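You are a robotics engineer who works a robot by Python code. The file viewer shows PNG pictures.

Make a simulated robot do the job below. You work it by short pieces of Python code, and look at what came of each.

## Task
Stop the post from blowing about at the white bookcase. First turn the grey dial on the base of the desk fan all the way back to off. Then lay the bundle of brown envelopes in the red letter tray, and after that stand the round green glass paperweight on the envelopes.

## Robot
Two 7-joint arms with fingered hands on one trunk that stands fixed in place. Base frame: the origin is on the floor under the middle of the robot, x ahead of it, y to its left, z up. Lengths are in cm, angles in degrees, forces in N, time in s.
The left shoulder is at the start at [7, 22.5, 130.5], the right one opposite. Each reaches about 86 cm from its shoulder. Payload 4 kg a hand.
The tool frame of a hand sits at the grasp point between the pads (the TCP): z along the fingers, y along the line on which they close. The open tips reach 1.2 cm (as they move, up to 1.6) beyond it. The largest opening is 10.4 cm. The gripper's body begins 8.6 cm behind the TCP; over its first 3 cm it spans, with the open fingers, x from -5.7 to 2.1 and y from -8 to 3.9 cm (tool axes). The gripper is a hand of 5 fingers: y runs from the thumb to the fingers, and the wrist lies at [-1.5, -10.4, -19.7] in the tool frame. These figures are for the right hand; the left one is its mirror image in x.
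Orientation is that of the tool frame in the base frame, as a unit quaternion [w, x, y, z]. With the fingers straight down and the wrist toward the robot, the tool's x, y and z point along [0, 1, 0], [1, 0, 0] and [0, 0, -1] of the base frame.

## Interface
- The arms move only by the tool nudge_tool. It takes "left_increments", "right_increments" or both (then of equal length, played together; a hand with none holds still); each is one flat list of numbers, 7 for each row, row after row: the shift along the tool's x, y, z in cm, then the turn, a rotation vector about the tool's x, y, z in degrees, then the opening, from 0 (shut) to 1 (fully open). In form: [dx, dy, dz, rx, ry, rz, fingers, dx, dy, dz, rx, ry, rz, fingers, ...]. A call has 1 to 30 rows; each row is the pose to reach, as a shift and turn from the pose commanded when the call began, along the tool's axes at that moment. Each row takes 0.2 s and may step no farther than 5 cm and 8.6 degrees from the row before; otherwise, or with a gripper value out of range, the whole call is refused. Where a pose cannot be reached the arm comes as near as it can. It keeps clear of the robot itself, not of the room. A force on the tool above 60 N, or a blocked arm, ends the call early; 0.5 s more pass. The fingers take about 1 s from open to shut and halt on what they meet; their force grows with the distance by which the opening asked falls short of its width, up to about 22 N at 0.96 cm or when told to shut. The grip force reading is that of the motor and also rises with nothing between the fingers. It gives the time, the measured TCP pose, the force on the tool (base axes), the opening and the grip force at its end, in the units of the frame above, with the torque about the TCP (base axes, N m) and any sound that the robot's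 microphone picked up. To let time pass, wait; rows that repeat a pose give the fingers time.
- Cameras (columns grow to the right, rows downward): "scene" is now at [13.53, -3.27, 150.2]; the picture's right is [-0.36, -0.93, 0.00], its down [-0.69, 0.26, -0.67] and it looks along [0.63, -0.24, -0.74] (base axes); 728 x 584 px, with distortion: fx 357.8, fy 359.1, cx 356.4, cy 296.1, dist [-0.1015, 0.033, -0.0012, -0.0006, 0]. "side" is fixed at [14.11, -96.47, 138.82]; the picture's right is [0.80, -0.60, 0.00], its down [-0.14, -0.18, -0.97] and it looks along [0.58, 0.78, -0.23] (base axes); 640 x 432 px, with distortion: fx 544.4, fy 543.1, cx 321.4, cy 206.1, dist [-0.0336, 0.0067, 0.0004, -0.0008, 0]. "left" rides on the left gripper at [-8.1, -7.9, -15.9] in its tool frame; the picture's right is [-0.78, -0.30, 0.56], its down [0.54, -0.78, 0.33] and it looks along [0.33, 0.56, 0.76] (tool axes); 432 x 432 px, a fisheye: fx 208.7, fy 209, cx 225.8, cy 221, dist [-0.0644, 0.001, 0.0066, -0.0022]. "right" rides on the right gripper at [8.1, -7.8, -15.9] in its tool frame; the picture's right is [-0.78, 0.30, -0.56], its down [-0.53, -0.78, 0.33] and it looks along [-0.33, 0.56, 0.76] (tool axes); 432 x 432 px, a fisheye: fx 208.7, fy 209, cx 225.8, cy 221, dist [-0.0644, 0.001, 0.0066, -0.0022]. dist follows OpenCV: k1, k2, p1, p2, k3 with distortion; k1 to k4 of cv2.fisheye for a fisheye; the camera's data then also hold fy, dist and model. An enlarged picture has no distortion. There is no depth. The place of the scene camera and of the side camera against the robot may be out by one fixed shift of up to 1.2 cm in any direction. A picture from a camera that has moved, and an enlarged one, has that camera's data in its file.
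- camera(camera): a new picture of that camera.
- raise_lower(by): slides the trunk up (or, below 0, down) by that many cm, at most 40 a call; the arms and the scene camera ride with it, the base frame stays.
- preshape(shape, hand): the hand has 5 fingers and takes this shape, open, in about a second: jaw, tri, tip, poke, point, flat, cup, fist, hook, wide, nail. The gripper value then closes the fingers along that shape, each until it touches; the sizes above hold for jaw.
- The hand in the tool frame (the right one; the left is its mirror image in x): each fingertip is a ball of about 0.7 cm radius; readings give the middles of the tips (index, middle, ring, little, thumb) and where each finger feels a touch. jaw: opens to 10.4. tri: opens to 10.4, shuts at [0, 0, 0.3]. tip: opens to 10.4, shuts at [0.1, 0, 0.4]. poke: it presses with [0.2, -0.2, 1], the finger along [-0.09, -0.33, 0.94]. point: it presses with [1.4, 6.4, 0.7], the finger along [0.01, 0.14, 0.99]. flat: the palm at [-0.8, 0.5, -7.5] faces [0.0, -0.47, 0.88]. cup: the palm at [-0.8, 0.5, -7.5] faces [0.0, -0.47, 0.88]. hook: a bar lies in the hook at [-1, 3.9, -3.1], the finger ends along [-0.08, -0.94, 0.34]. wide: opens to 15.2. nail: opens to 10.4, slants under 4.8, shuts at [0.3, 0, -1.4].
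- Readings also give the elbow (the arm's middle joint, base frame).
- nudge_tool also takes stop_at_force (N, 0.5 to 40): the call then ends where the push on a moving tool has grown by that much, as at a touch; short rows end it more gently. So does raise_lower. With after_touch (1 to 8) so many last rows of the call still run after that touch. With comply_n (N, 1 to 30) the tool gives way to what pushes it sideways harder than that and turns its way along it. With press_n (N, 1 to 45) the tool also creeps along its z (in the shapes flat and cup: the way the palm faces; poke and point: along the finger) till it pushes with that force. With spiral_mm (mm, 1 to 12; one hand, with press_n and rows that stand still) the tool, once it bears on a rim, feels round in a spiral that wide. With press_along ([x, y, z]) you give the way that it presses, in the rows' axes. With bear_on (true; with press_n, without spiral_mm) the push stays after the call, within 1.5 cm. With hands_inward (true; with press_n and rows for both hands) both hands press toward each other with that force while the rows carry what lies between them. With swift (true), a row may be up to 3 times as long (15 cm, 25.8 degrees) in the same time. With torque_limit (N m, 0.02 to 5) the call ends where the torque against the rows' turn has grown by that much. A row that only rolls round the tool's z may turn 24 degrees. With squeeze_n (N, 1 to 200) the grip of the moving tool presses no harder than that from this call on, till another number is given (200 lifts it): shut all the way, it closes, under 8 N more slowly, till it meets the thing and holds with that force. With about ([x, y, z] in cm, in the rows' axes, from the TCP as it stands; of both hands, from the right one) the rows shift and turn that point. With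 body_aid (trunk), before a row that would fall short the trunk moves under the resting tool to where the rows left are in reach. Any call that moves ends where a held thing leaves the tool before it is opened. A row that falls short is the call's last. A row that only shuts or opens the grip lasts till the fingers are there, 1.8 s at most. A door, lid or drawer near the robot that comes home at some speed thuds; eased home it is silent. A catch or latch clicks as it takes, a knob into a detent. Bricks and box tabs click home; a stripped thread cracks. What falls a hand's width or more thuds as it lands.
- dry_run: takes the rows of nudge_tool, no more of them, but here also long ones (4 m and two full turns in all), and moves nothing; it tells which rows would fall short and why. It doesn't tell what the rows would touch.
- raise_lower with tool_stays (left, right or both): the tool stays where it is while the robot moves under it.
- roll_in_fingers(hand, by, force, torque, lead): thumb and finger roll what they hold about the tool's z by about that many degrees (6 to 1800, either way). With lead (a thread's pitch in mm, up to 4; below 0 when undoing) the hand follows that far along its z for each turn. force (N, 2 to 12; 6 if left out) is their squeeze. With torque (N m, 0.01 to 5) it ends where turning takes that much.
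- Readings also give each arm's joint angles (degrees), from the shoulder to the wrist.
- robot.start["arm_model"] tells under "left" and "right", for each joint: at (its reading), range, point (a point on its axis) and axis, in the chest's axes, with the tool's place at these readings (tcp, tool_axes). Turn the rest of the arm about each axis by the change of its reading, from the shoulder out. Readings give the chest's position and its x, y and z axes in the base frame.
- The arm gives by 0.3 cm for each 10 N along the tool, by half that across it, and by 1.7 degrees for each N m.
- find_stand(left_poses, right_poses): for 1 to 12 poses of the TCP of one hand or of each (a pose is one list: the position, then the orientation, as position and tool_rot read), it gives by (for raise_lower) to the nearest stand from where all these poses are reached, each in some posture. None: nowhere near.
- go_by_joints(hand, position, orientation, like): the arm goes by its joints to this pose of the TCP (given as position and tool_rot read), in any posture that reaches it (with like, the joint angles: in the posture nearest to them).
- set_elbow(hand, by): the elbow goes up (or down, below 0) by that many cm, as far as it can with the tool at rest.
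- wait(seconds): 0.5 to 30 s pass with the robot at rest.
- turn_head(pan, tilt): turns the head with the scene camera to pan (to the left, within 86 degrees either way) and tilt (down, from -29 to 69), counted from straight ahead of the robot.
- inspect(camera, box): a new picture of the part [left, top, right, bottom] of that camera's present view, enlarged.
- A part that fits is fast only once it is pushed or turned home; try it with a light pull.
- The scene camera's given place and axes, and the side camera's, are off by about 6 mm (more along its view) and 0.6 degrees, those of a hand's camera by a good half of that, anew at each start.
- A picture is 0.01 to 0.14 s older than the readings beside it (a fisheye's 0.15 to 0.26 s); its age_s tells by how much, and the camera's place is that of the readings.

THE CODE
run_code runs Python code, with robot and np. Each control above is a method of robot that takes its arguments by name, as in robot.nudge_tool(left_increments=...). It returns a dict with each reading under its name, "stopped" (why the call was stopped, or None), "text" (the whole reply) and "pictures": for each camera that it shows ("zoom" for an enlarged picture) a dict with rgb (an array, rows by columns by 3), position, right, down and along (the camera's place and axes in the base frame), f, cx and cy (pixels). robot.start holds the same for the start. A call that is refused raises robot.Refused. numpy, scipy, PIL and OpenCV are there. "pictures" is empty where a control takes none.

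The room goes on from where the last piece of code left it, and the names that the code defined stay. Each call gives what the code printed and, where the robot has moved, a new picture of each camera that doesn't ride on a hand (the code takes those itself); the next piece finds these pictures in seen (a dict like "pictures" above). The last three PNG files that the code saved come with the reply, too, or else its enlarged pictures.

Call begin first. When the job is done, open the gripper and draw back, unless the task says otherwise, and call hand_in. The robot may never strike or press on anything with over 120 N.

Request:
begin()

```text
The code runs in /workdir/runs/start0.
clock: 0.0
left_position: [61.47, 14.25, 133.27]
left_tool_rot: [0.0, 0.707, 0.707, -0.001]
left_wrist_force: [0.1, 0.2, 0.1]
left_ft_torque: [-0.01, 0.0, 0.0]
left_grip_width: 10.37
left_gripper_force: 0.1
left_shape: jaw
left_fingertips: [[-0.71, 5.8, 0.3], [1.12, 5.87, 0.35], [2.86, 6.05, -0.02], [4.29, 5.74, -1.87], [0.0, -5.87, 0.21]]
left_joint angles: [93.1, 26.1, -52.2, 85.2, 56.9, -105.8, 44.3]
left_elbow: [36.84, 35.58, 133.37]
right_position: [40.01, -28.9, 136.23]
right_tool_rot: [0.001, 0.707, 0.707, 0.0]
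right_wrist_force: [0.0, -0.6, 0.1]
right_ft_torque: [0.0, 0.03, 0.04]
right_grip_width: 10.33
right_gripper_force: 0.0
right_shape: jaw
right_fingertips: [[0.52, 5.77, 0.26], [-1.13, 5.91, 0.29], [-2.74, 5.86, 0.01], [-4.28, 5.74, -1.94], [0.0, -5.9, 0.19]]
right_joint angles: [7.2, 122.2, 30.0, 121.3, 112.3, -72.9, 44.3]
right_elbow: [6.53, -49.85, 149.01]
trunk travel left (down, up): [-80.0, 14.0]
chest position: [-0.05, -0.04, 130.57]
chest axes: [[1.0, 0.0, -0.0002], [0.0, 1.0, 0.0001], [0.0002, -0.0001, 1.0]]
head pan, tilt: [-21.0, 47.7]
at 0 s; pictures: scene, side
```

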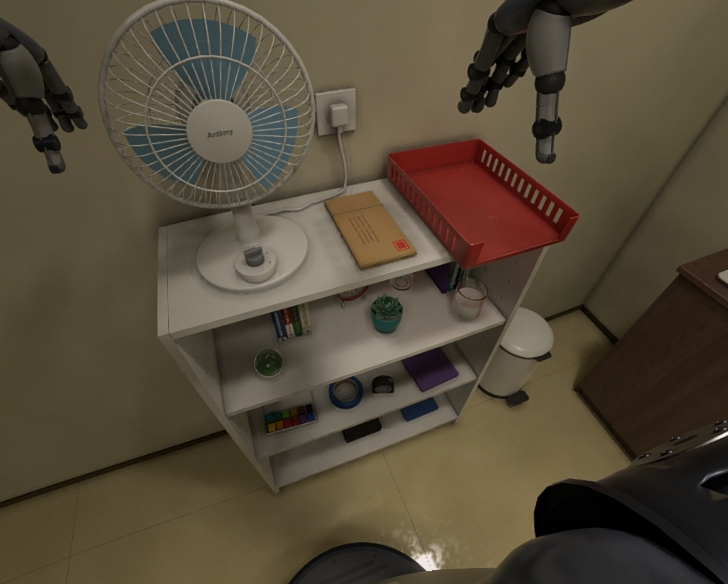

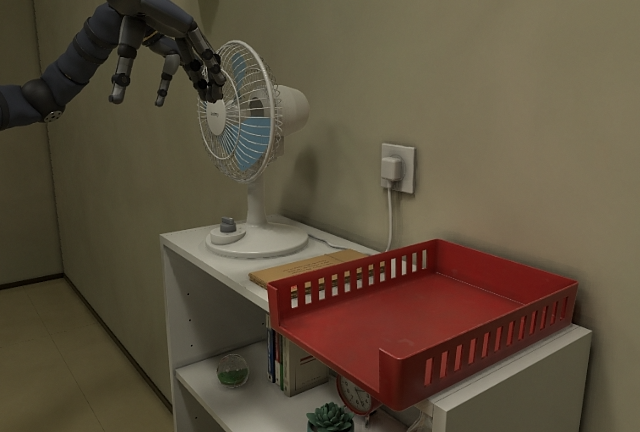

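```python
import numpy as np, cv2
from PIL import Image
print(robot.start.keys())
for k,v in robot.start['pictures'].items():
    print(k,{a:(b if a!='rgb' else b.shape) for a,b in v.items()})
print(robot.start['arm_model'])
z1=robot.inspect(camera='scene',box=[195,205,315,305])
z2=robot.inspect(camera='side',box=[190,195,290,275])
z3=robot.inspect(camera='scene',box=[215,310,325,400])
print(z1['text'])
print({a:(b if a!='rgb' else b.shape) for a,b in z1['pictures']['zoom'].items()})
```

```text
dict_keys(['stopped', 'text', 'clock', 'left_position', 'left_tool_rot', 'left_wrist_force', 'left_ft_torque', 'left_grip_width', 'left_gripper_force', 'left_shape', 'left_fingertips', 'left_joint angles', 'left_elbow', 'right_position', 'right_tool_rot', 'right_wrist_force', 'right_ft_torque', 'right_grip_width', 'right_gripper_force', 'right_shape', 'right_fingertips', 'right_joint angles', 'right_elbow', 'trunk travel left (down, up)', 'chest position', 'chest axes', 'head pan, tilt', 'pictures', 'arm_model'])
scene {'position': array([ 13.53,  -3.27, 150.2 ]), 'right': array([-0.3582, -0.9336,  0.    ]), 'down': array([-0.6904,  0.2649, -0.6732]), 'along': array([ 0.6286, -0.2412, -0.7394]), 'f': 357.8, 'cx': 356.4, 'cy': 296.1, 'fy': 359.1, 'dist': array([-0.1015,  0.033 , -0.0012, -0.0006,  0.    ]), 'model': 'radial', 'age_s': 0.026, 'rgb': (584, 728, 3)}
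right {'position': array([ 32.33, -20.74, 151.95]), 'right': array([ 0.2969, -0.7765,  0.5557]), 'down': array([-0.7773, -0.5346, -0.3317]), 'along': array([ 0.5547, -0.3335, -0.7623]), 'f': 208.7, 'cx': 225.8, 'cy': 221.0, 'fy': 209.0, 'dist': array([-0.0644,  0.001 ,  0.0066, -0.0022]), 'model': 'fisheye', 'age_s': 0.235, 'rgb': (432, 432, 3)}
left {'position': array([ 53.71,   6.19, 149.11]), 'right': array([-0.2971, -0.7762, -0.5561]), 'down': array([-0.7778,  0.5346, -0.3306]), 'along': array([ 0.5539,  0.3343, -0.7625]), 'f': 208.7, 'cx': 225.8, 'cy': 221.0, 'fy': 209.0, 'dist': array([-0.0644,  0.001 ,  0.0066, -0.0022]), 'model': 'fisheye', 'age_s': 0.217, 'rgb': (432, 432, 3)}
side {'position': array([ 14.11, -96.47, 138.82]), 'right': array([ 0.8006, -0.5992,  0.    ]), 'down': array([-0.1378, -0.184 , -0.9732]), 'along': array([ 0.5832,  0.7791, -0.2299]), 'f': 544.4, 'cx': 321.4, 'cy': 206.1, 'fy': 543.1, 'dist': array([-0.0336,  0.0067,  0.0004, -0.0008,  0.    ]), 'model': 'radial', 'age_s': 0.025, 'rgb': (432, 640, 3)}
{'left': {'at': [93.11, 26.09, -52.23, 85.2, 56.95, -105.79, 44.26], 'range': [[-66.0, 170.0], [-23.0, 147.0], [-147.0, 147.0], [2.0, 144.0], [-164.0, 164.0], [-115.0, 115.0], [-172.0, 172.0]], 'point': [[6.98, 15.51, 0.01], [6.98, 22.51, 0.01], [15.86, 26.86, 0.49], [37.2, 35.6, 2.88], [42.78, 29.94, 9.14], [50.95, 15.81, 22.47], [54.26, 15.81, 18.08]], 'axis': [[0.0, -1.0, 0.0001], [-0.0544, 0.0001, 0.9985], [-0.8968, -0.4397, -0.0488], [0.3119, -0.5501, -0.7747], [-0.3878, 0.6706, -0.6324], [-0.5569, -0.7171, -0.419], [-0.6013, 0.0001, 0.799]], 'slides': [False, False, False, False, False, False, False], 'tcp': [61.39, 14.3, 2.74], 'tool_axes': [[-0.001, 1.0, -0.0009], [1.0, 0.001, -0.0006], [-0.0006, -0.0009, -1.0]]}, 'right': {'at': [7.17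, 122.21, 30.02, 121.32, 112.26, -72.87, 44.31], 'range': [[-66.0, 170.0], [-23.0, 147.0], [-147.0, 147.0], [2.0, 144.0], [-164.0, 164.0], [-115.0, 115.0], [-172.0, 172.0]], 'point': [[6.98, -15.49, 0.01], [6.98, -22.49, 0.01], [6.32, -30.87, 5.25], [6.39, -49.88, 18.52], [14.29, -44.42, 21.72], [29.54, -30.35, 25.44], [32.85, -30.35, 21.05]], 'axis': [[0.0, -1.0, 0.0001], [-0.9922, 0.0, -0.125], [-0.0667, -0.846, 0.529], [-0.588, 0.4616, 0.6642], [0.7233, 0.6676, 0.1763], [0.5578, -0.7155, 0.4206], [0.602, -0.0001, -0.7985]], 'slides': [False, False, False, False, False, False, False], 'tcp': [39.99, -28.85, 5.72], 'tool_axes': [[0.0, 1.0, -0.0002], [1.0, 0.0, 0.0002], [0.0002, -0.0002, -1.0]]}}
5.70 times; it has an f, cx and cy of its own
{'position': array([ 13.53,  -3.28, 150.2 ]), 'right': array([-0.3582, -0.9336,  0.    ]), 'down': array([-0.6903,  0.2649, -0.6733]), 'along': array([ 0.6286, -0.2412, -0.7394]), 'f': 2037.8, 'cx': 953.2, 'cy': 529.2, 'age_s': 0.03, 'rgb': (581, 728, 3)}
at 3 s; pictures: 002_zoom.png, 003_zoom.png, 004_zoom.png
```

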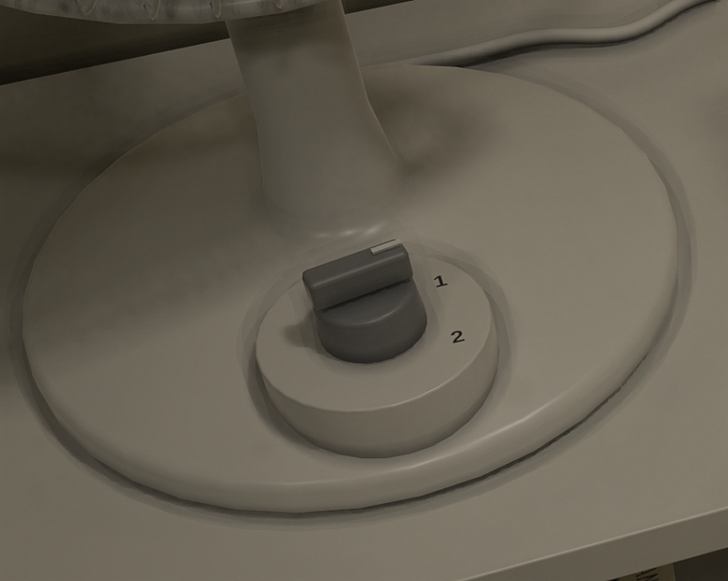

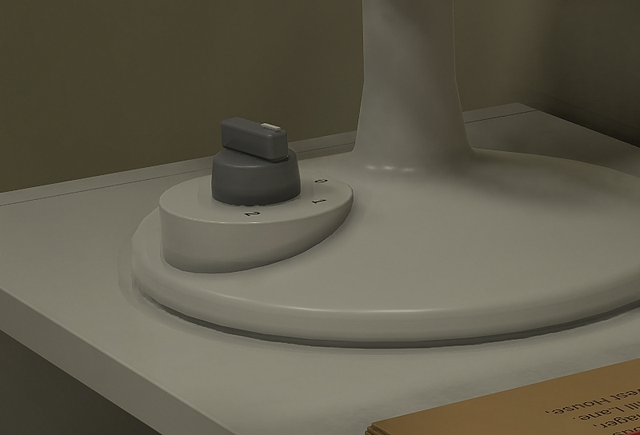

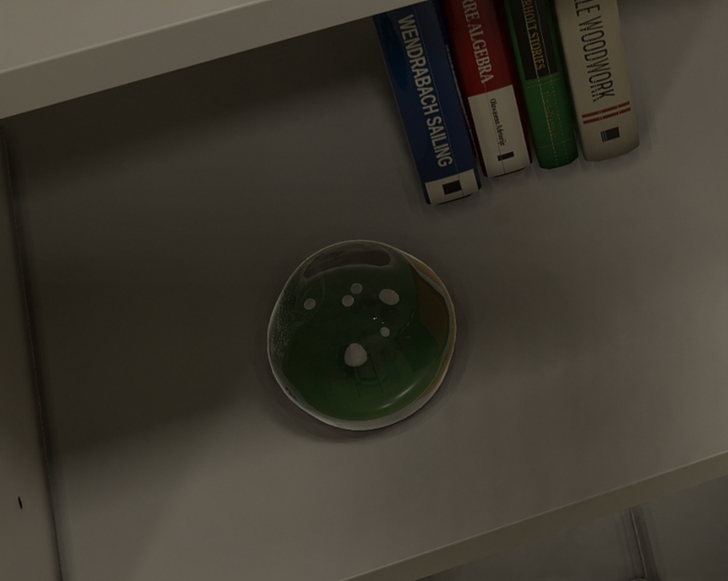

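```python
from scipy.spatial.transform import Rotation as Rot
np.set_printoptions(precision=2,suppress=True,linewidth=160)
def ray(p,uv):
    uv=np.array(uv,float)
    fx=p['f'];fy=p.get('fy',fx)
    K=np.array([[fx,0,p['cx']],[0,fy,p['cy']],[0,0,1.]])
    if p.get('model')=='fisheye':
        n=cv2.fisheye.undistortPoints(uv.reshape(1,1,2),K,np.array(p['dist'],float)).ravel()
    elif p.get('model')=='radial':
        n=cv2.undistortPointsIter(uv.reshape(1,1,2),K,np.array(p['dist'],float),None,None,(3,100,1e-10)).ravel()
    else:
        n=np.array([(uv[0]-p['cx'])/fx,(uv[1]-p['cy'])/fy])
    d=n[0]*p['right']+n[1]*p['down']+p['along']
    return np.array(p['position'],float),d/np.linalg.norm(d)
def proj(p,X):
    X=np.atleast_2d(np.array(X,float))-p['position']
    c=np.stack([X@p['right'],X@p['down'],X@p['along']],1)
    fx=p['f'];fy=p.get('fy',fx)
    K=np.array([[fx,0,p['cx']],[0,fy,p['cy']],[0,0,1.]])
    if p.get('model')=='fisheye':
        uv=cv2.fisheye.projectPoints(c.reshape(-1,1,3),np.zeros(3),np.zeros(3),K,np.array(p['dist'],float))[0]
    else:
        uv=cv2.projectPoints(c,np.zeros(3),np.zeros(3),K,np.array(p.get('dist',np.zeros(5)),float))[0]
    return uv.reshape(-1,2)
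def tri(*obs):
    A=np.zeros((3,3));b=np.zeros(3);rs=[]
    for p,uv in obs:
        o,d=ray(p,uv);M=np.eye(3)-np.outer(d,d);A+=M;b+=M@o;rs.append((o,d))
    X=np.linalg.solve(A,b)
    return X,np.array([np.linalg.norm(np.cross(X-o,d)) for o,d in rs])
def onz(p,uv,z):
    o,d=ray(p,uv);return o+d*(z-o[2])/d[2]
def Z(r): return r['pictures']['zoom']
S0=robot.start['pictures']['scene'];D0=robot.start['pictures']['side']
a,b=Z(z1),Z(z2)
print('mark',tri((a,(386,246)),(b,(270,126))))
print('1',tri((a,(440,281)),(b,(318,201))))
print('2',tri((a,(458,337)),(b,(252,213))))
print('bar top',tri((a,(356,259)),(b,(254,125))))
print('corner FL',tri((S0,(158,336)),(D0,(160,235))))
print('tray BL',tri((S0,(389,154)),(D0,(437,239))))
print('tray BR',tri((S0,(479,140)),(D0,(578,283))))
print('tray FR',tri((S0,(578,215)),(D0,(401,358))))
print('tray FL',tri((S0,(470,247)),(D0,(268,283))))
print('pw',tri((S0,(269,363)),(D0,(233,370))))
z4=robot.inspect(camera='scene',box=[310,170,440,290])
z5=robot.inspect(camera='side',box=[235,225,395,315])
z6=robot.inspect(camera='side',box=[180,325,290,415])
```

```text
mark (array([ 61.31,  -4.32, 112.49]), array([0.22, 0.22]))
1 (array([ 62.46,  -5.6 , 109.82]), array([0.25, 0.25]))
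2 (array([ 59.83,  -5.6 , 109.82]), array([0.23, 0.23]))
bar top (array([ 61.15,  -3.42, 112.38]), array([0.24, 0.24]))
corner FL (array([ 53.79,  14.09, 106.13]), array([0.31, 0.31]))
tray BL (array([ 82.68, -37.71, 112.62]), array([0.37, 0.37]))
tray BR (array([ 83.03, -62.42, 112.26]), array([0.33, 0.33]))
tray FR (array([ 49.75, -62.26, 112.13]), array([0.3, 0.3]))
tray FL (array([ 49.44, -37.36, 112.05]), array([0.02, 0.02]))
pw (array([62.64,  0.01, 77.3 ]), array([0.25, 0.25]))
at 5 s; pictures: 005_zoom.png, 006_zoom.png, 007_zoom.png
```

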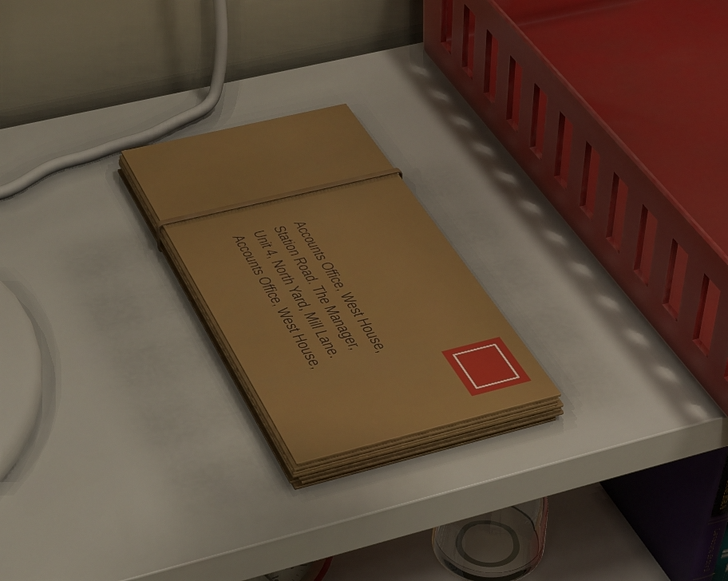

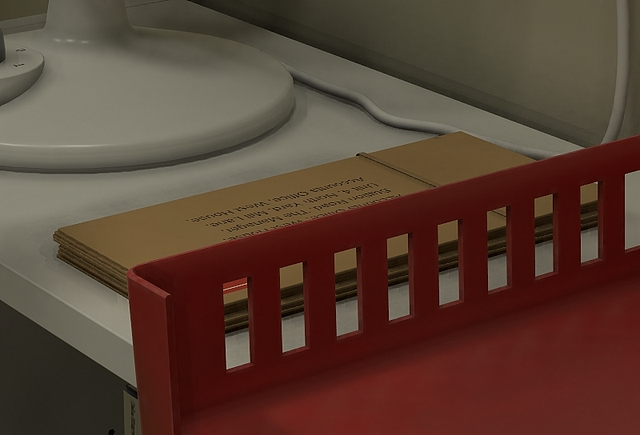

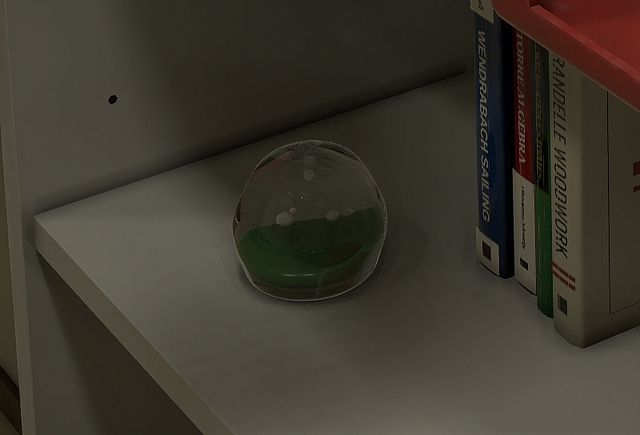

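```python
e,es,ps,pc=Z(z4),Z(z5),Z(z6),Z(z3)
print('env FL top',tri((e,(296,465)),(es,(56,231))))
print('env BL top',tri((e,(121,152)),(es,(461,131))))
print('env FL bot',tri((e,(295,488)),(es,(56,256))))
print('band',tri((e,(160,223)),(es,(358,154))))
for z in (107.3,):
  for n,uv in dict(FL=(296,465),FR=(559,395),BR=(346,104),BL=(121,152)).items(): print(n,onz(e,uv,z))
print('edge',onz(e,(120,580),106),onz(e,(720,418),106), 'back',onz(e,(2,128),106),onz(e,(420,44),106))
print('pw centre',tri((pc,(361,335)),(ps,(310,220))))
X,_=tri((pc,(361,335)),(ps,(310,220)))
print('diam',189/pc['f']*((X-pc['position'])@pc['along']),154/ps['f']*((X-ps['position'])@ps['along']))
print('shelf corner',tri((S0,(226,414)),(D0,(175,369))))
print('book',tri((pc,(430,204)),(ps,(480,263))), tri((pc,(640,148)),(ps,(583,348))))
print('fan hub',tri((S0,(219,131)),(D0,(215,117))))
Image.fromarray(np.hstack([robot.start['pictures']['left']['rgb'],robot.start['pictures']['right']['rgb']])).resize((1728,864)).save('h.png')
f1=robot.inspect(camera='side',box=[170,25,330,265])
Image.fromarray(Z(f1)['rgb']).save('f1.png')
f2=robot.inspect(camera='scene',box=[80,0,340,300])
Image.fromarray(Z(f2)['rgb']).save('f2.png')
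```

```text
env FL top (array([ 56.07, -20.57, 107.21]), array([0.32, 0.32]))
env BL top (array([ 77.83, -20.72, 107.4 ]), array([0.24, 0.24]))
env FL bot (array([ 56.05, -20.54, 106.08]), array([0.32, 0.32]))
band (array([ 71.85, -20.58, 107.47]), array([0.32, 0.32]))
FL [ 56.43 -20.65 107.3 ]
FR [ 56.48 -31.51 107.3 ]
BR [ 78.48 -31.84 107.3 ]
BL [ 78.41 -20.87 107.3 ]
edge [ 54.4  -13.14 106.  ] [ 54.31 -37.59 106.  ] back [ 84.32 -16.79 106.  ] [ 84.26 -38.31 106.  ]
pw centre (array([62.69,  0.06, 77.18]), array([0.35, 0.35]))
diam 7.055834719359387 6.988836056527189
shelf corner (array([54.35, 12.02, 74.91]), array([0.41, 0.41]))
book (array([69.44, -3.66, 74.5 ]), array([0.49, 0.49])) (array([ 69.2 , -12.4 ,  74.59]), array([0.35, 0.35]))
fan hub (array([ 59.54,  -3.09, 132.16]), array([0.42, 0.42]))
at 8 s; pictures: h.png, f1.png, f2.png
```

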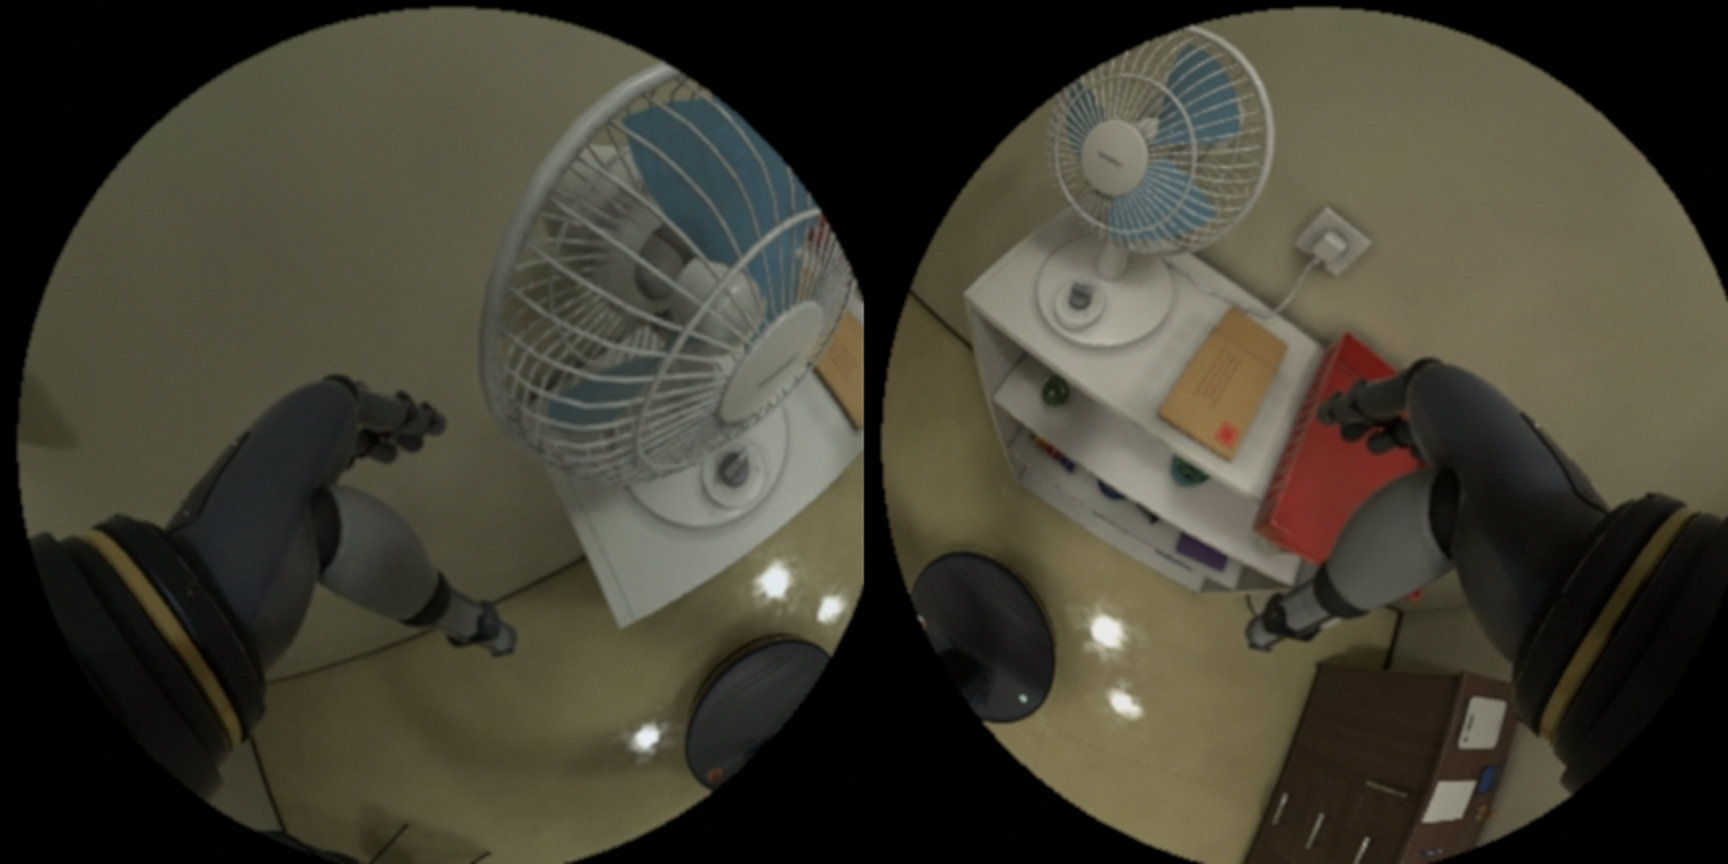

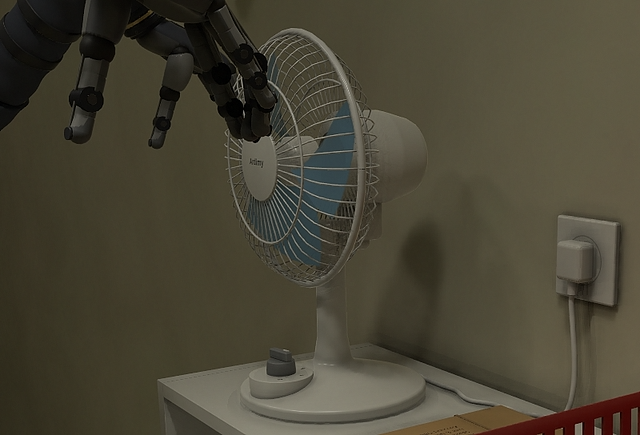

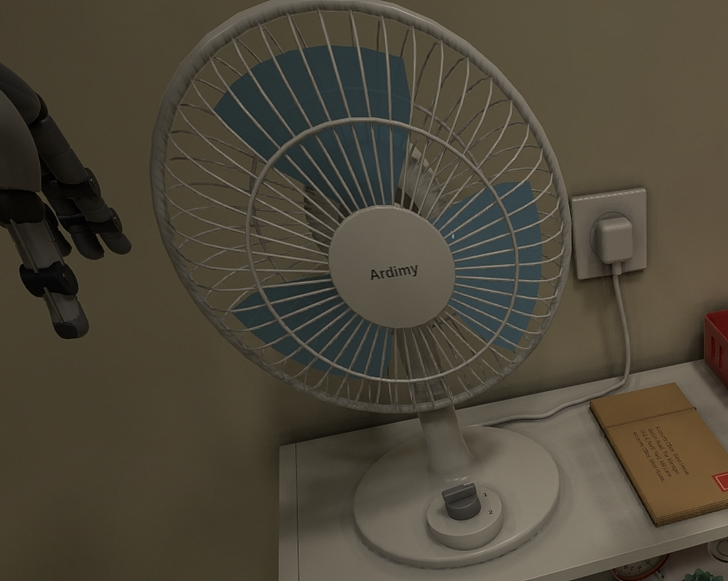

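```python
last=dict(robot.start)
def q2R(q): return Rot.from_quat([q[1],q[2],q[3],q[0]]).as_matrix()
def R2q(R):
    q=Rot.from_matrix(R).as_quat();return [float(q[3]),float(q[0]),float(q[1]),float(q[2])]
def upd(r):
    for k,v in r.items():
        if k!='pictures': last[k]=v
    return r
def pose(h): return np.array(last[h+'_position'],float),q2R(last[h+'_tool_rot'])
def rx(a): return Rot.from_euler('x',a,degrees=True).as_matrix()
def ry(a): return Rot.from_euler('y',a,degrees=True).as_matrix()
def rz(a): return Rot.from_euler('z',a,degrees=True).as_matrix()
RD=np.array([[0,1,0],[1,0,0],[0,0,-1.]]).T
grip={'left':1.0,'right':1.0}
def rows_for(h,poses,gs,base=None):
    p0,R0=base if base is not None else pose(h)
    out=[]
    for (p,R),g in zip(poses,gs):
        out+=list(R0.T@(np.array(p)-p0))+list(Rot.from_matrix(R0.T@R).as_rotvec(degrees=True))+[g]
    return [float(x) for x in out]
def interp(p0,R0,p1,R1,step=3,astep=6):
    rv=Rot.from_matrix(R0.T@R1).as_rotvec()
    n=int(max(1,np.ceil(np.linalg.norm(np.array(p1)-p0)/step),np.ceil(np.degrees(np.linalg.norm(rv))/astep)))
    return [(p0+(np.array(p1)-p0)*i/n,R0@Rot.from_rotvec(rv*i/n).as_matrix()) for i in range(1,n+1)]
def show(h,r=None):
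    r=r or last
    print(h,'t',r.get('clock'),'stop',r.get('stopped'),'pos',r[h+'_position'],'F',r[h+'_wrist_force'],'T',r[h+'_ft_torque'],'w',r[h+'_grip_width'],'gf',r[h+'_gripper_force'],'q',r[h+'_joint angles'],'elb',r[h+'_elbow'])
def move(h,p=None,R=None,g=None,step=3,astep=6,quiet=False,**kw):
    p0,R0=pose(h)
    p=p0 if p is None else np.array(p,float);R=R0 if R is None else R
    if g is not None: grip[h]=g
    ps=interp(p0,R0,p,R,step,astep)
    while ps:
        chunk,ps=ps[:30],ps[30:]
        r=upd(robot.nudge_tool(**{h+'_increments':rows_for(h,chunk,[grip[h]]*len(chunk))},**kw))
        if r['stopped']: break
    if not quiet:
        show(h,r)
        p1,R1=pose(h);print('  err',p1-p,round(np.degrees(np.linalg.norm(Rot.from_matrix(R1.T@R).as_rotvec())),2))
    return r
def dry(h,poses):
    r=robot.dry_run(**{h+'_increments':rows_for(h,poses,[grip[h]]*len(poses))});print(r['text']);return r
dry('left',[([45,22,133],RD),([38,32,128],RD)])
r=move('left',[45,22,133]);r=move('left',[38,32,128])
r=upd(robot.preshape(shape='tip',hand='right'));print(r['text'])
```

```text
every row is in reach
left fingertips at the last pose, as now bent (base frame): [[43.7, 31.4, 127.7], [43.8, 33.1, 127.6], [43.9, 34.8, 128.0], [43.6, 36.3, 129.9], [32.0, 32.0, 127.7]]
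left t 11.7 stop None pos [45.11, 22.08, 133.0] F [0.2, -0.1, -0.5] T [0.0, 0.02, 0.01] w 10.36 gf 0.2 q [107.6, 56.3, -64.2, 120.1, 85.4, -103.4, 60.9] elb [25.56, 48.98, 136.98]
  err [0.11 0.08 0.  ] 0.14
left t 14.0 stop None pos [37.64, 32.13, 127.89] F [-0.3, 0.2, 0.3] T [0.03, -0.01, 0.03] w 10.36 gf 0.0 q [100.8, 85.2, -59.1, 133.8, 91.9, -95.0, 48.2] elb [11.2, 55.32, 131.97]
  err [-0.36  0.13 -0.11] 0.11
clock: 15.1
left_position: [37.61, 32.16, 127.89]
left_tool_rot: [0.0, 0.707, 0.707, -0.001]
left_wrist_force: [0.0, -0.3, -0.7]
left_ft_torque: [-0.02, -0.02, 0.0]
left_grip_width: 10.36
left_gripper_force: 0.0
left_shape: jaw
left_fingertips: [[-0.71, 5.8, 0.3], [1.12, 5.87, 0.35], [2.86, 6.05, -0.02], [4.29, 5.74, -1.87], [0.0, -5.87, 0.21]]
left_joint angles: [100.8, 85.2, -59.1, 133.8, 91.9, -95.0, 48.2]
left_elbow: [11.2, 55.32, 131.97]
right_position: [40.03, -28.91, 136.12]
right_tool_rot: [0.001, 0.707, 0.707, 0.0]
right_wrist_force: [0.5, 0.4, 0.1]
right_ft_torque: [0.02, -0.02, -0.03]
right_grip_width: 9.77
right_gripper_force: 0.1
right_shape: tip
right_fingertips: [[0.02, 5.82, 0.15], [-0.91, -0.39, -4.52], [-2.59, -0.69, -5.35], [-3.64, -0.83, -5.54], [0.0, -5.9, 0.19]]
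right_joint angles: [7.1, 122.3, 30.1, 121.1, 112.4, -73.0, 44.2]
right_elbow: [6.27, -49.6, 148.7]
trunk travel left (down, up): [-80.0, 14.0]
chest position: [0.01, 0.01, 130.34]
chest axes: [[1.0, 0.0, 0.0], [0.0, 1.0, -0.0001], [0.0, 0.0001, 1.0]]
head pan, tilt: [-21.0, 47.7]
at 15 s; pictures: scene, side
```

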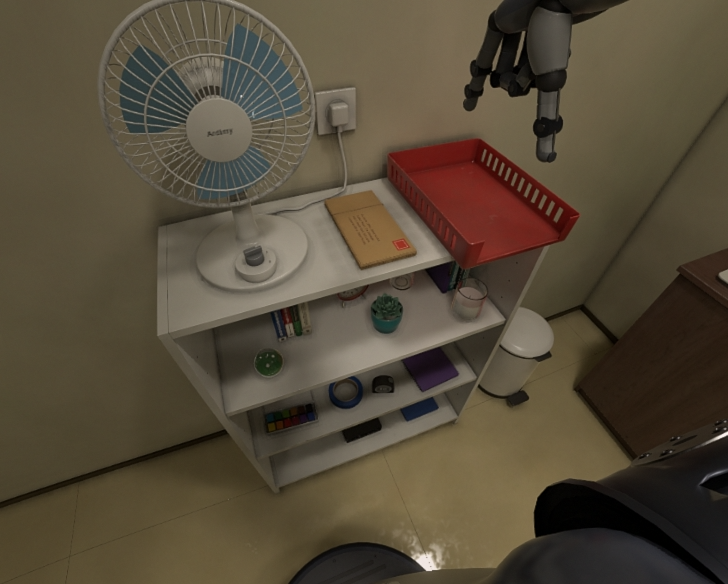

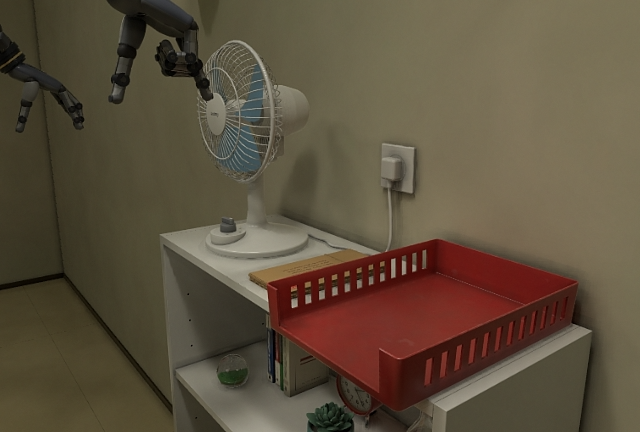

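```python
r=move('right',g=0.3);r=upd(robot.wait(seconds=0.6));print(last['right_fingertips'],last['right_grip_width'])
h1=robot.inspect(camera='side',box=[90,0,250,120]);Image.fromarray(Z(h1)['rgb']).save('h1.png')
h2=robot.inspect(camera='scene',box=[440,0,640,170]);Image.fromarray(Z(h2)['rgb']).save('h2.png')
p,R=pose('right');T=np.array(last['right_fingertips'])@R.T+p
print(proj(Z(h1),T),proj(Z(h2),T))
# cage model
F1,F2=Z(f1),Z(f2)
print('hub',tri((F1,(259,163)),(F2,(393,268))))
def onx(p,uv,x):
    o,d=ray(p,uv);return o+d*(x-o[0])/d[0]
def ony(p,uv,y):
    o,d=ray(p,uv);return o+d*(y-o[1])/d[1]
print('rim bottom',ony(F1,(312,287),-3.2),ony(F2,(405,410),-3.2),'top',ony(F1,(296,29),-3.2))
print('ring bottom',ony(F1,(270,243),-3.2),ony(F2,(398,380),-3.2),'top',ony(F1,(268,82),-3.2))
print('bar ends',onz(a,(305,275),112.4),onz(a,(404,245),112.4),onz(b,(228,120),112.4),onz(b,(281,131),112.4))
print('0',onz(b,(321,181),109.85),'1',onz(b,(318,201),109.85),'2',onz(b,(252,213),109.85))
```

```text
right t 18.9 stop None pos [40.04, -28.92, 136.11] F [0.5, 0.8, 0.1] T [-0.01, 0.04, -0.02] w 2.85 gf 0.1 q [7.1, 122.3, 30.1, 121.1, 112.4, -72.9, 44.2] elb [6.27, -49.6, 148.7]
  err [ 0.01 -0.01 -0.01] 0.0
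[[-0.04, 2.13, 0.41], [-0.9, -0.41, -4.69], [-2.54, -0.71, -5.62], [-3.66, -0.79, -6.2], [0.0, -2.4, 0.24]] 3.03
[[362.49 374.14]
 [292.89 225.81]
 [300.39 195.63]
 [309.52 175.98]
 [237.32 372.81]] [[195.73 440.63]
 [333.05 278.91]
 [403.48 235.67]
 [448.44 206.59]
 [289.96 494.6 ]]
hub (array([ 59.6 ,  -3.18, 132.37]), array([0.15, 0.15]))
rim bottom [ 65.21  -3.2  118.62] [ 15.28  -3.2  149.14] top [ 64.34  -3.2  145.62]
ring bottom [ 60.39  -3.2  123.89] [ 15.44  -3.2  149.14] top [ 60.93  -3.2  140.33]
bar ends [ 61.32  -1.97 112.4 ] [ 61.63  -4.83 112.4 ] [ 60.22  -2.92 112.4 ] [ 61.01  -5.45 112.4 ]
0 [ 63.3   -3.98 109.85] 1 [ 61.95  -6.25 109.85] 2 [ 59.36  -6.22 109.85]
at 21 s; pictures: scene, side, h1.png, h2.png
```

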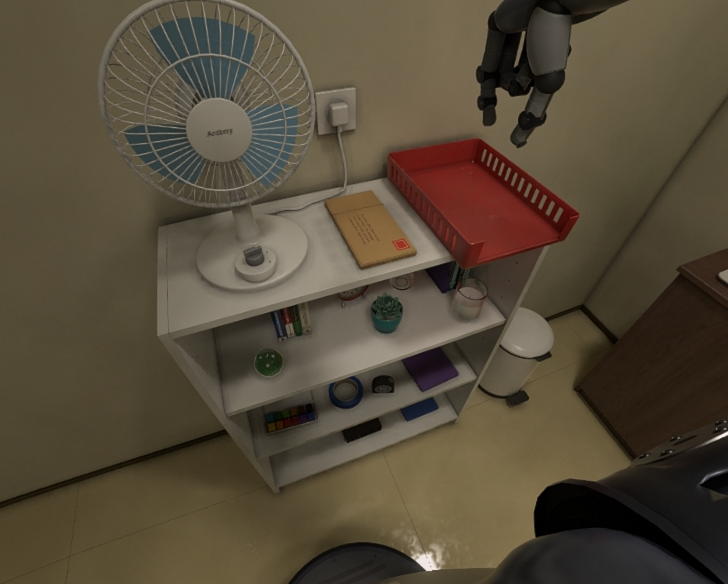

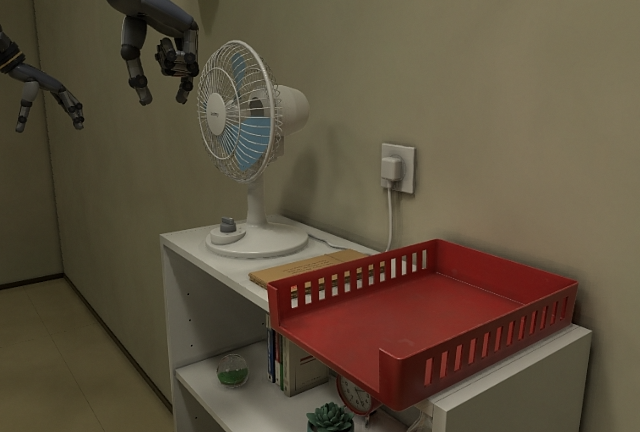

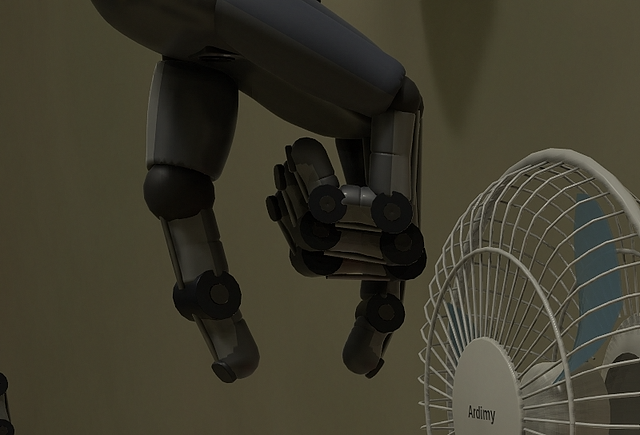

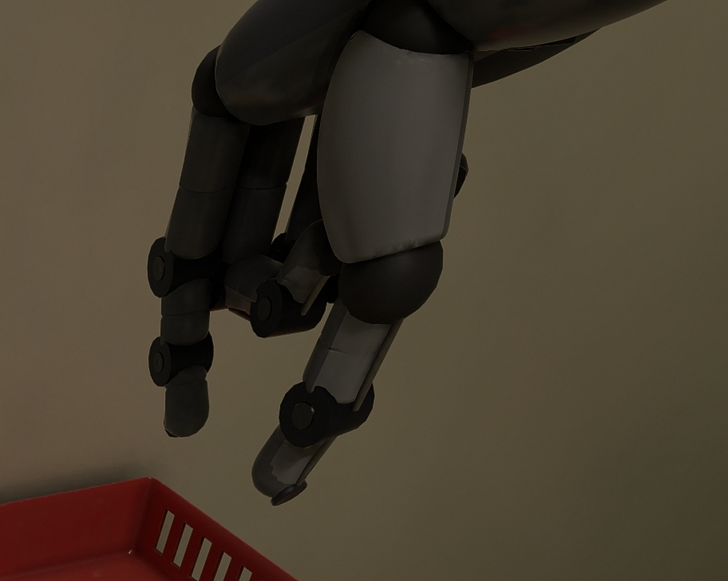

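```python
from scipy.optimize import least_squares
AM=robot.start['arm_model']
def fk(h,q,cz=None):
    m=AM[h];cz=last['chest position'][2] if cz is None else cz
    R=np.eye(3);t=np.zeros(3);pts=[]
    for i in range(7):
        P=np.array(m['point'][i]);ax=np.array(m['axis'][i]);ax=ax/np.linalg.norm(ax)
        pts.append(R@P+t)
        Ri=Rot.from_rotvec(ax*np.radians(q[i]-m['at'][i])).as_matrix()
        t=R@(P-Ri@P)+t;R=R@Ri
    o=np.array([0,0,cz])
    return R@np.array(m['tcp'])+t+o,R@np.array(m['tool_axes']).T,np.array(pts)+o
print(fk('left',last['left_joint angles'])[:2],last['left_position'])
def ik(h,p,R,q0,cz=None,w=0.002,center=0.0):
    rg=np.array(AM[h]['range']);lo,hi=rg[:,0]+1,rg[:,1]-1;mid=rg.mean(1);half=(hi-lo)/2
    q0=np.clip(q0,lo+.1,hi-.1)
    def f(q):
        pp,RR,_=fk(h,q,cz)
        return np.r_[pp-p,20*Rot.from_matrix(RR.T@R).as_rotvec(),w*(q-q0),center*((q-mid)/half)**3]
    s=least_squares(f,q0,bounds=(lo,hi),max_nfev=60)
    return s.x,np.linalg.norm(s.fun[:6])
def hand_spheres(h,op=4.5):
    S=[];y=op/2+0.7
    def seg(a,b,r,n=4):
        for s in np.linspace(0,1,n): S.append(list(np.array(a)*(1-s)+np.array(b)*s)+[r])
    seg((0,y,0.4),(0.3,y+1.4,-4.2),0.9);seg((0.3,y+1.4,-4.2),(0.8,3.4,-8.5),1.1)
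    seg((0,-y,0.25),(0,-y-1.8,-5.8),1.1);seg((0,-y-1.8,-5.8),(0,-3.8,-10),1.7)
    for x,z in((-1,-3.6),(-2.8,-4.2),(-4.6,-5.2)):
        seg((x,3,z),(x,0,z),0.9,3);seg((x,3,z),(x,3,-8.5),1.0,3)
    for x in (0.5,-1.7,-4): seg((x,2,-9),(x*0.6-0.6,-8,-17),2.0,6)
    S.append([8.1,-7.8,-15.9,2.5]);S.append([-1.5,-10.4,-19.7,5])
    S=np.array(S)
    if h=='left':S[:,0]*=-1
    return S
cage=[]
for r_,x_ in [(0,59.6),(2,59.6),(4,59.7),(6,60.1),(8.2,60.6),(10,61.2),(11.5,62),(12.8,63.2),(13.6,64.8),(13.2,67),(12,69)]:
    for t in np.arange(0,360,5): cage.append([x_,-3.2+r_*np.cos(np.radians(t)),132.1+r_*np.sin(np.radians(t))])
for z_ in np.arange(109,122,1):
    for t in np.arange(0,360,20): cage.append([69+2.2*np.cos(np.radians(t)),-3.3+2.2*np.sin(np.radians(t)),z_])
cage=np.array(cage)
def clear(h,p,R):
    S=hand_spheres(h);C=S[:,:3]@R.T+p
    return (np.linalg.norm(C[:,None]-cage[None],axis=2).min(1)-S[:,3]).min(),(C[:,2]-S[:,3])[np.abs(S[:,2])>3].min()
def Rpinch(al,th,sgn):
    # al: azimuth from the dial to the hand; sgn=+1: thumb on the left as seen from the hand
    u=np.array([np.cos(np.radians(al)),np.sin(np.radians(al)),0]);z=-u*np.sin(np.radians(th))-np.array([0,0,1])*np.cos(np.radians(th))
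    y=sgn*np.cross([0,0,1],u)
    return np.array([np.cross(y,z),y,z]).T
D=np.array([61.1,-3.4,110.8])
for h,sg in (('right',1),('right',-1),('left',-1),('left',1)):
  for th in (40,55):
    print(h,sg,th,[(al,np.round(clear(h,D,Rpinch(al,th,sg)),1).tolist()) for al in range(120,260,20)])
```

```text
(array([ 37.61,  32.09, 127.92]), array([[-0.,  1., -0.],
       [ 1.,  0., -0.],
       [-0., -0., -1.]])) [37.62, 32.15, 127.88]
right 1 40 [(120, [0.1, 110.8]), (140, [-0.5, 110.8]), (160, [-1.2, 110.8]), (180, [1.0, 110.8]), (200, [3.0, 110.8]), (220, [3.1, 110.8]), (240, [2.0, 110.8])]
right 1 55 [(120, [-1.7, 109.0]), (140, [0.0, 109.0]), (160, [3.0, 109.0]), (180, [4.9, 109.0]), (200, [4.1, 109.0]), (220, [3.1, 109.0]), (240, [2.3, 109.0])]
right -1 40 [(120, [-1.1, 112.6]), (140, [-0.1, 112.6]), (160, [0.9, 112.6]), (180, [1.5, 112.6]), (200, [1.6, 112.6]), (220, [0.6, 112.6]), (240, [-2.3, 112.6])]
right -1 55 [(120, [0.7, 110.8]), (140, [1.6, 110.8]), (160, [2.4, 110.8]), (180, [3.1, 110.8]), (200, [3.0, 110.8]), (220, [2.9, 110.8]), (240, [1.9, 110.8])]
left -1 40 [(120, [1.9, 110.8]), (140, [3.1, 110.8]), (160, [3.1, 110.8]), (180, [1.1, 110.8]), (200, [-1.2, 110.8]), (220, [-0.6, 110.8]), (240, [0.5, 110.8])]
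left -1 55 [(120, [2.3, 109.0]), (140, [3.0, 109.0]), (160, [4.0, 109.0]), (180, [5.0, 109.0]), (200, [3.1, 109.0]), (220, [0.2, 109.0]), (240, [-2.0, 109.0])]
left 1 40 [(120, [-2.7, 112.6]), (140, [0.3, 112.6]), (160, [1.6, 112.6]), (180, [1.5, 112.6]), (200, [0.9, 112.6]), (220, [-0.1, 112.6]), (240, [-0.9, 112.6])]
left 1 55 [(120, [1.6, 110.8]), (140, [2.9, 110.8]), (160, [3.0, 110.8]), (180, [3.1, 110.8]), (200, [2.4, 110.8]), (220, [1.6, 110.8]), (240, [0.9, 110.8])]
at 21 s; pictures: none, as the robot has not moved
```

```python
q=np.array(last['left_joint angles'])
for cz in (130.3,120):
  print('cz',cz)
  q=np.array(last['left_joint angles'])
  for al in (105,125,145,165,185,195):
    R=Rpinch(al,50,-1)
    q,e=ik('left',D,R,q,cz,center=0.1);pts=fk('left',q,cz)[2]
    print(al,q.round(0),round(e,2),'elb',pts[3].round(0),'wr',pts[5].round(0),np.round(clear('left',D,R),1))
R=Rpinch(110,50,-1)
dry('left',[([45,15,122],R),([55,8,118],R),(D,R)]+[(D,Rpinch(al,50,-1)) for al in (130,150,170,190,200)])
```

```text
cz 130.3
105 [ 56.  27. -61. 104.  28. -58. 103.] 0.0 elb [ 33.  36. 114.] wr [ 47.   9. 122.] [  1.9 109.6]
125 [ 52.  18. -60. 106.   7. -80. 119.] 0.0 elb [ 33.  31. 112.] wr [ 43.   4. 122.] [  2.4 109.6]
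145 [ 50.   6. -60. 101.  -9. -98. 128.] 0.0 elb [ 33.  24. 110.] wr [ 42.  -3. 122.] [  3.3 109.6]
165 [  49.   -7.  -57.   89.  -24. -111.  134.] 0.0 elb [ 32.  17. 110.] wr [ 43.  -9. 122.] [  4.3 109.6]
185 [  45.  -22.  -45.   72.  -46. -114.  137.] 0.69 elb [ 29.   9. 110.] wr [ 46. -15. 122.] [  3.5 109.6]
195 [  45.  -22.  -45.   68.  -46. -114.  143.] 3.21 elb [ 29.   9. 110.] wr [ 47. -15. 121.] [  2.4 109.6]
cz 120
105 [ 71.  28. -62. 105.  40. -66. 105.] 0.0 elb [ 36.  36. 111.] wr [ 47.   9. 122.] [  1.9 109.6]
125 [ 72.  20. -65. 108.  24. -87. 124.] 0.0 elb [ 37.  32. 111.] wr [ 43.   4. 122.] [  2.4 109.6]
145 [  73.    9.  -68.  103.   14. -107.  137.] 0.0 elb [ 39.  26. 111.] wr [ 42.  -3. 122.] [  3.3 109.6]
165 [  93.    2.  -89.   90.   37. -114.  168.] 0.0 elb [ 40.  22. 122.] wr [ 43.  -9. 122.] [  4.3 109.6]
185 [ 102.  -12. -101.   63.   57. -114.  171.] 3.39 elb [ 38.  14. 127.] wr [ 49. -16. 124.] [  3.5 109.6]
195 [ 105.  -22. -110.   45.   69. -114.  171.] 3.87 elb [ 36.   8. 127.] wr [ 52. -18. 124.] [  2.4 109.6]
left hand would fall short: row 1, 7, 8 (row 1: joint 4 at its end (1 is at the shoulder); short by 0.9 cm and 3.0 degrees; no clear posture reaches the last pose from here; it does with the tool turned by [-9.0, -3.0, -11.0] degrees about the base axes; with body_aid the robot looks for a place from which the rows are in reach)
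left fingertips at the last pose, as now bent (base frame): [[59.9, 2.1, 111.2], [58.9, 1.8, 109.8], [57.6, 1.4, 108.7], [55.4, 0.3, 108.8], [63.5, -9.1, 110.8]]
at 23 s; pictures: scene, side
```

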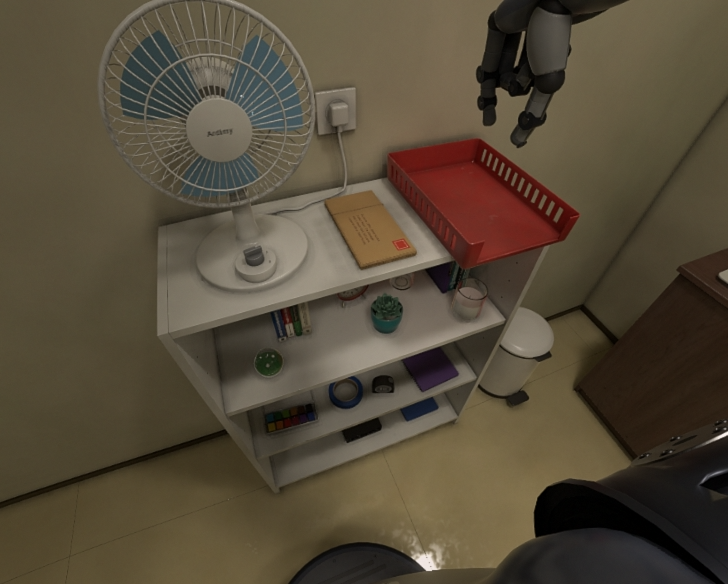

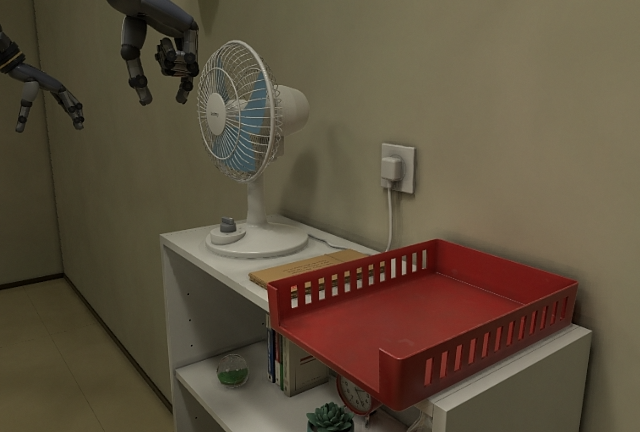

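```python
r=upd(robot.preshape(shape='tip',hand='left'))
grip['left']=0.52
R1=Rpinch(115,50,-1)
pre=D-8*R1[:,2]+np.array([-1,0,0])
print(pre,clear('left',pre,R1))
dry('left',[([50,20,121],R1),(pre,R1)])
r=move('left',[50,20,121],R1)
if not r['stopped']: r=move('left',pre,R1,step=2,stop_at_force=8)
def mark(p,X,col=(0,255,0),rad=None,im=None):
    im=p['rgb'].copy() if im is None else im
    for x,uv in zip(np.atleast_2d(X),proj(p,X)):
        rr=3 if rad is None else int(round(rad*p['f']/((x-p['position'])@p['along'])))
        cv2.circle(im,(int(round(uv[0])),int(round(uv[1]))),rr,col,1,cv2.LINE_AA)
    return im
def tips(h):
    p,R=pose(h);return np.array(last[h+'_fingertips'])@R.T+p
def bright(im,g=0.7): return (255*(im/255.)**g).astype(np.uint8)
def look(cam,X,size,name=None,marks=None,rad=0.7,g=0.7):
    p=robot.camera(camera=cam)['pictures'][cam]
    uv=proj(p,X)[0];H,W=p['rgb'].shape[:2]
    w=size;hh=size*H/W
    l=np.clip(uv[0]-w/2,0,W-w);t=np.clip(uv[1]-hh/2,0,H-hh)
    z=Z(robot.inspect(camera=cam,box=[int(l),int(t),int(l+w),int(t+hh)]))
    im=bright(z['rgb'],g)
    if marks is not None: im=mark(z,marks,rad=rad,im=im)
    Image.fromarray(im).save((name or cam)+'.png');return z
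T=tips('left')[[0,4]];print(T)
A1=look('scene',(D+pre)/2,130,marks=T);B1=look('side',(D+pre)/2,110,marks=T);C1=look('left',(D+pre)/2,170,marks=T)
print(proj(A1,T),proj(B1,T),proj(C1,T))
```

```text
[ 57.51   2.15 115.94] (np.float64(3.7371091700458847), np.float64(114.76099200951502))
every row is in reach
left fingertips at the last pose, as now bent (base frame): [[63.1, 4.3, 115.9], [55.6, 5.5, 118.3], [54.7, 6.9, 117.6], [54.0, 7.9, 117.1], [52.4, -0.7, 115.9]]
left t 28.5 stop None pos [50.14, 19.67, 121.08] F [-0.5, 0.0, -0.1] T [0.0, 0.0, 0.0] w 5.34 gf 0.0 q [77.5, 78.8, -72.3, 135.7, 51.0, -50.2, 113.3] elb [15.26, 54.51, 129.48]
  err [ 0.14 -0.33  0.08] 0.18
left t 36.9 stop None pos [57.62, 2.16, 116.07] F [-0.2, 0.6, -0.4] T [0.02, 0.05, 0.02] w 5.34 gf 0.1 q [75.8, 39.7, -79.7, 119.0, 28.9, -66.2, 129.6] elb [32.68, 42.47, 124.33]
  err [0.11 0.01 0.13] 0.31
[[ 60.81   3.33 115.87]
 [ 54.6    0.46 115.87]]
[[199.13 231.44]
 [333.27 348.23]] [[308.01 124.32]
 [173.75 162.14]] [[136.63 114.96]
 [180.7  241.47]]
at 39 s; pictures: scene, side, scene.png, side.png, left.png
```

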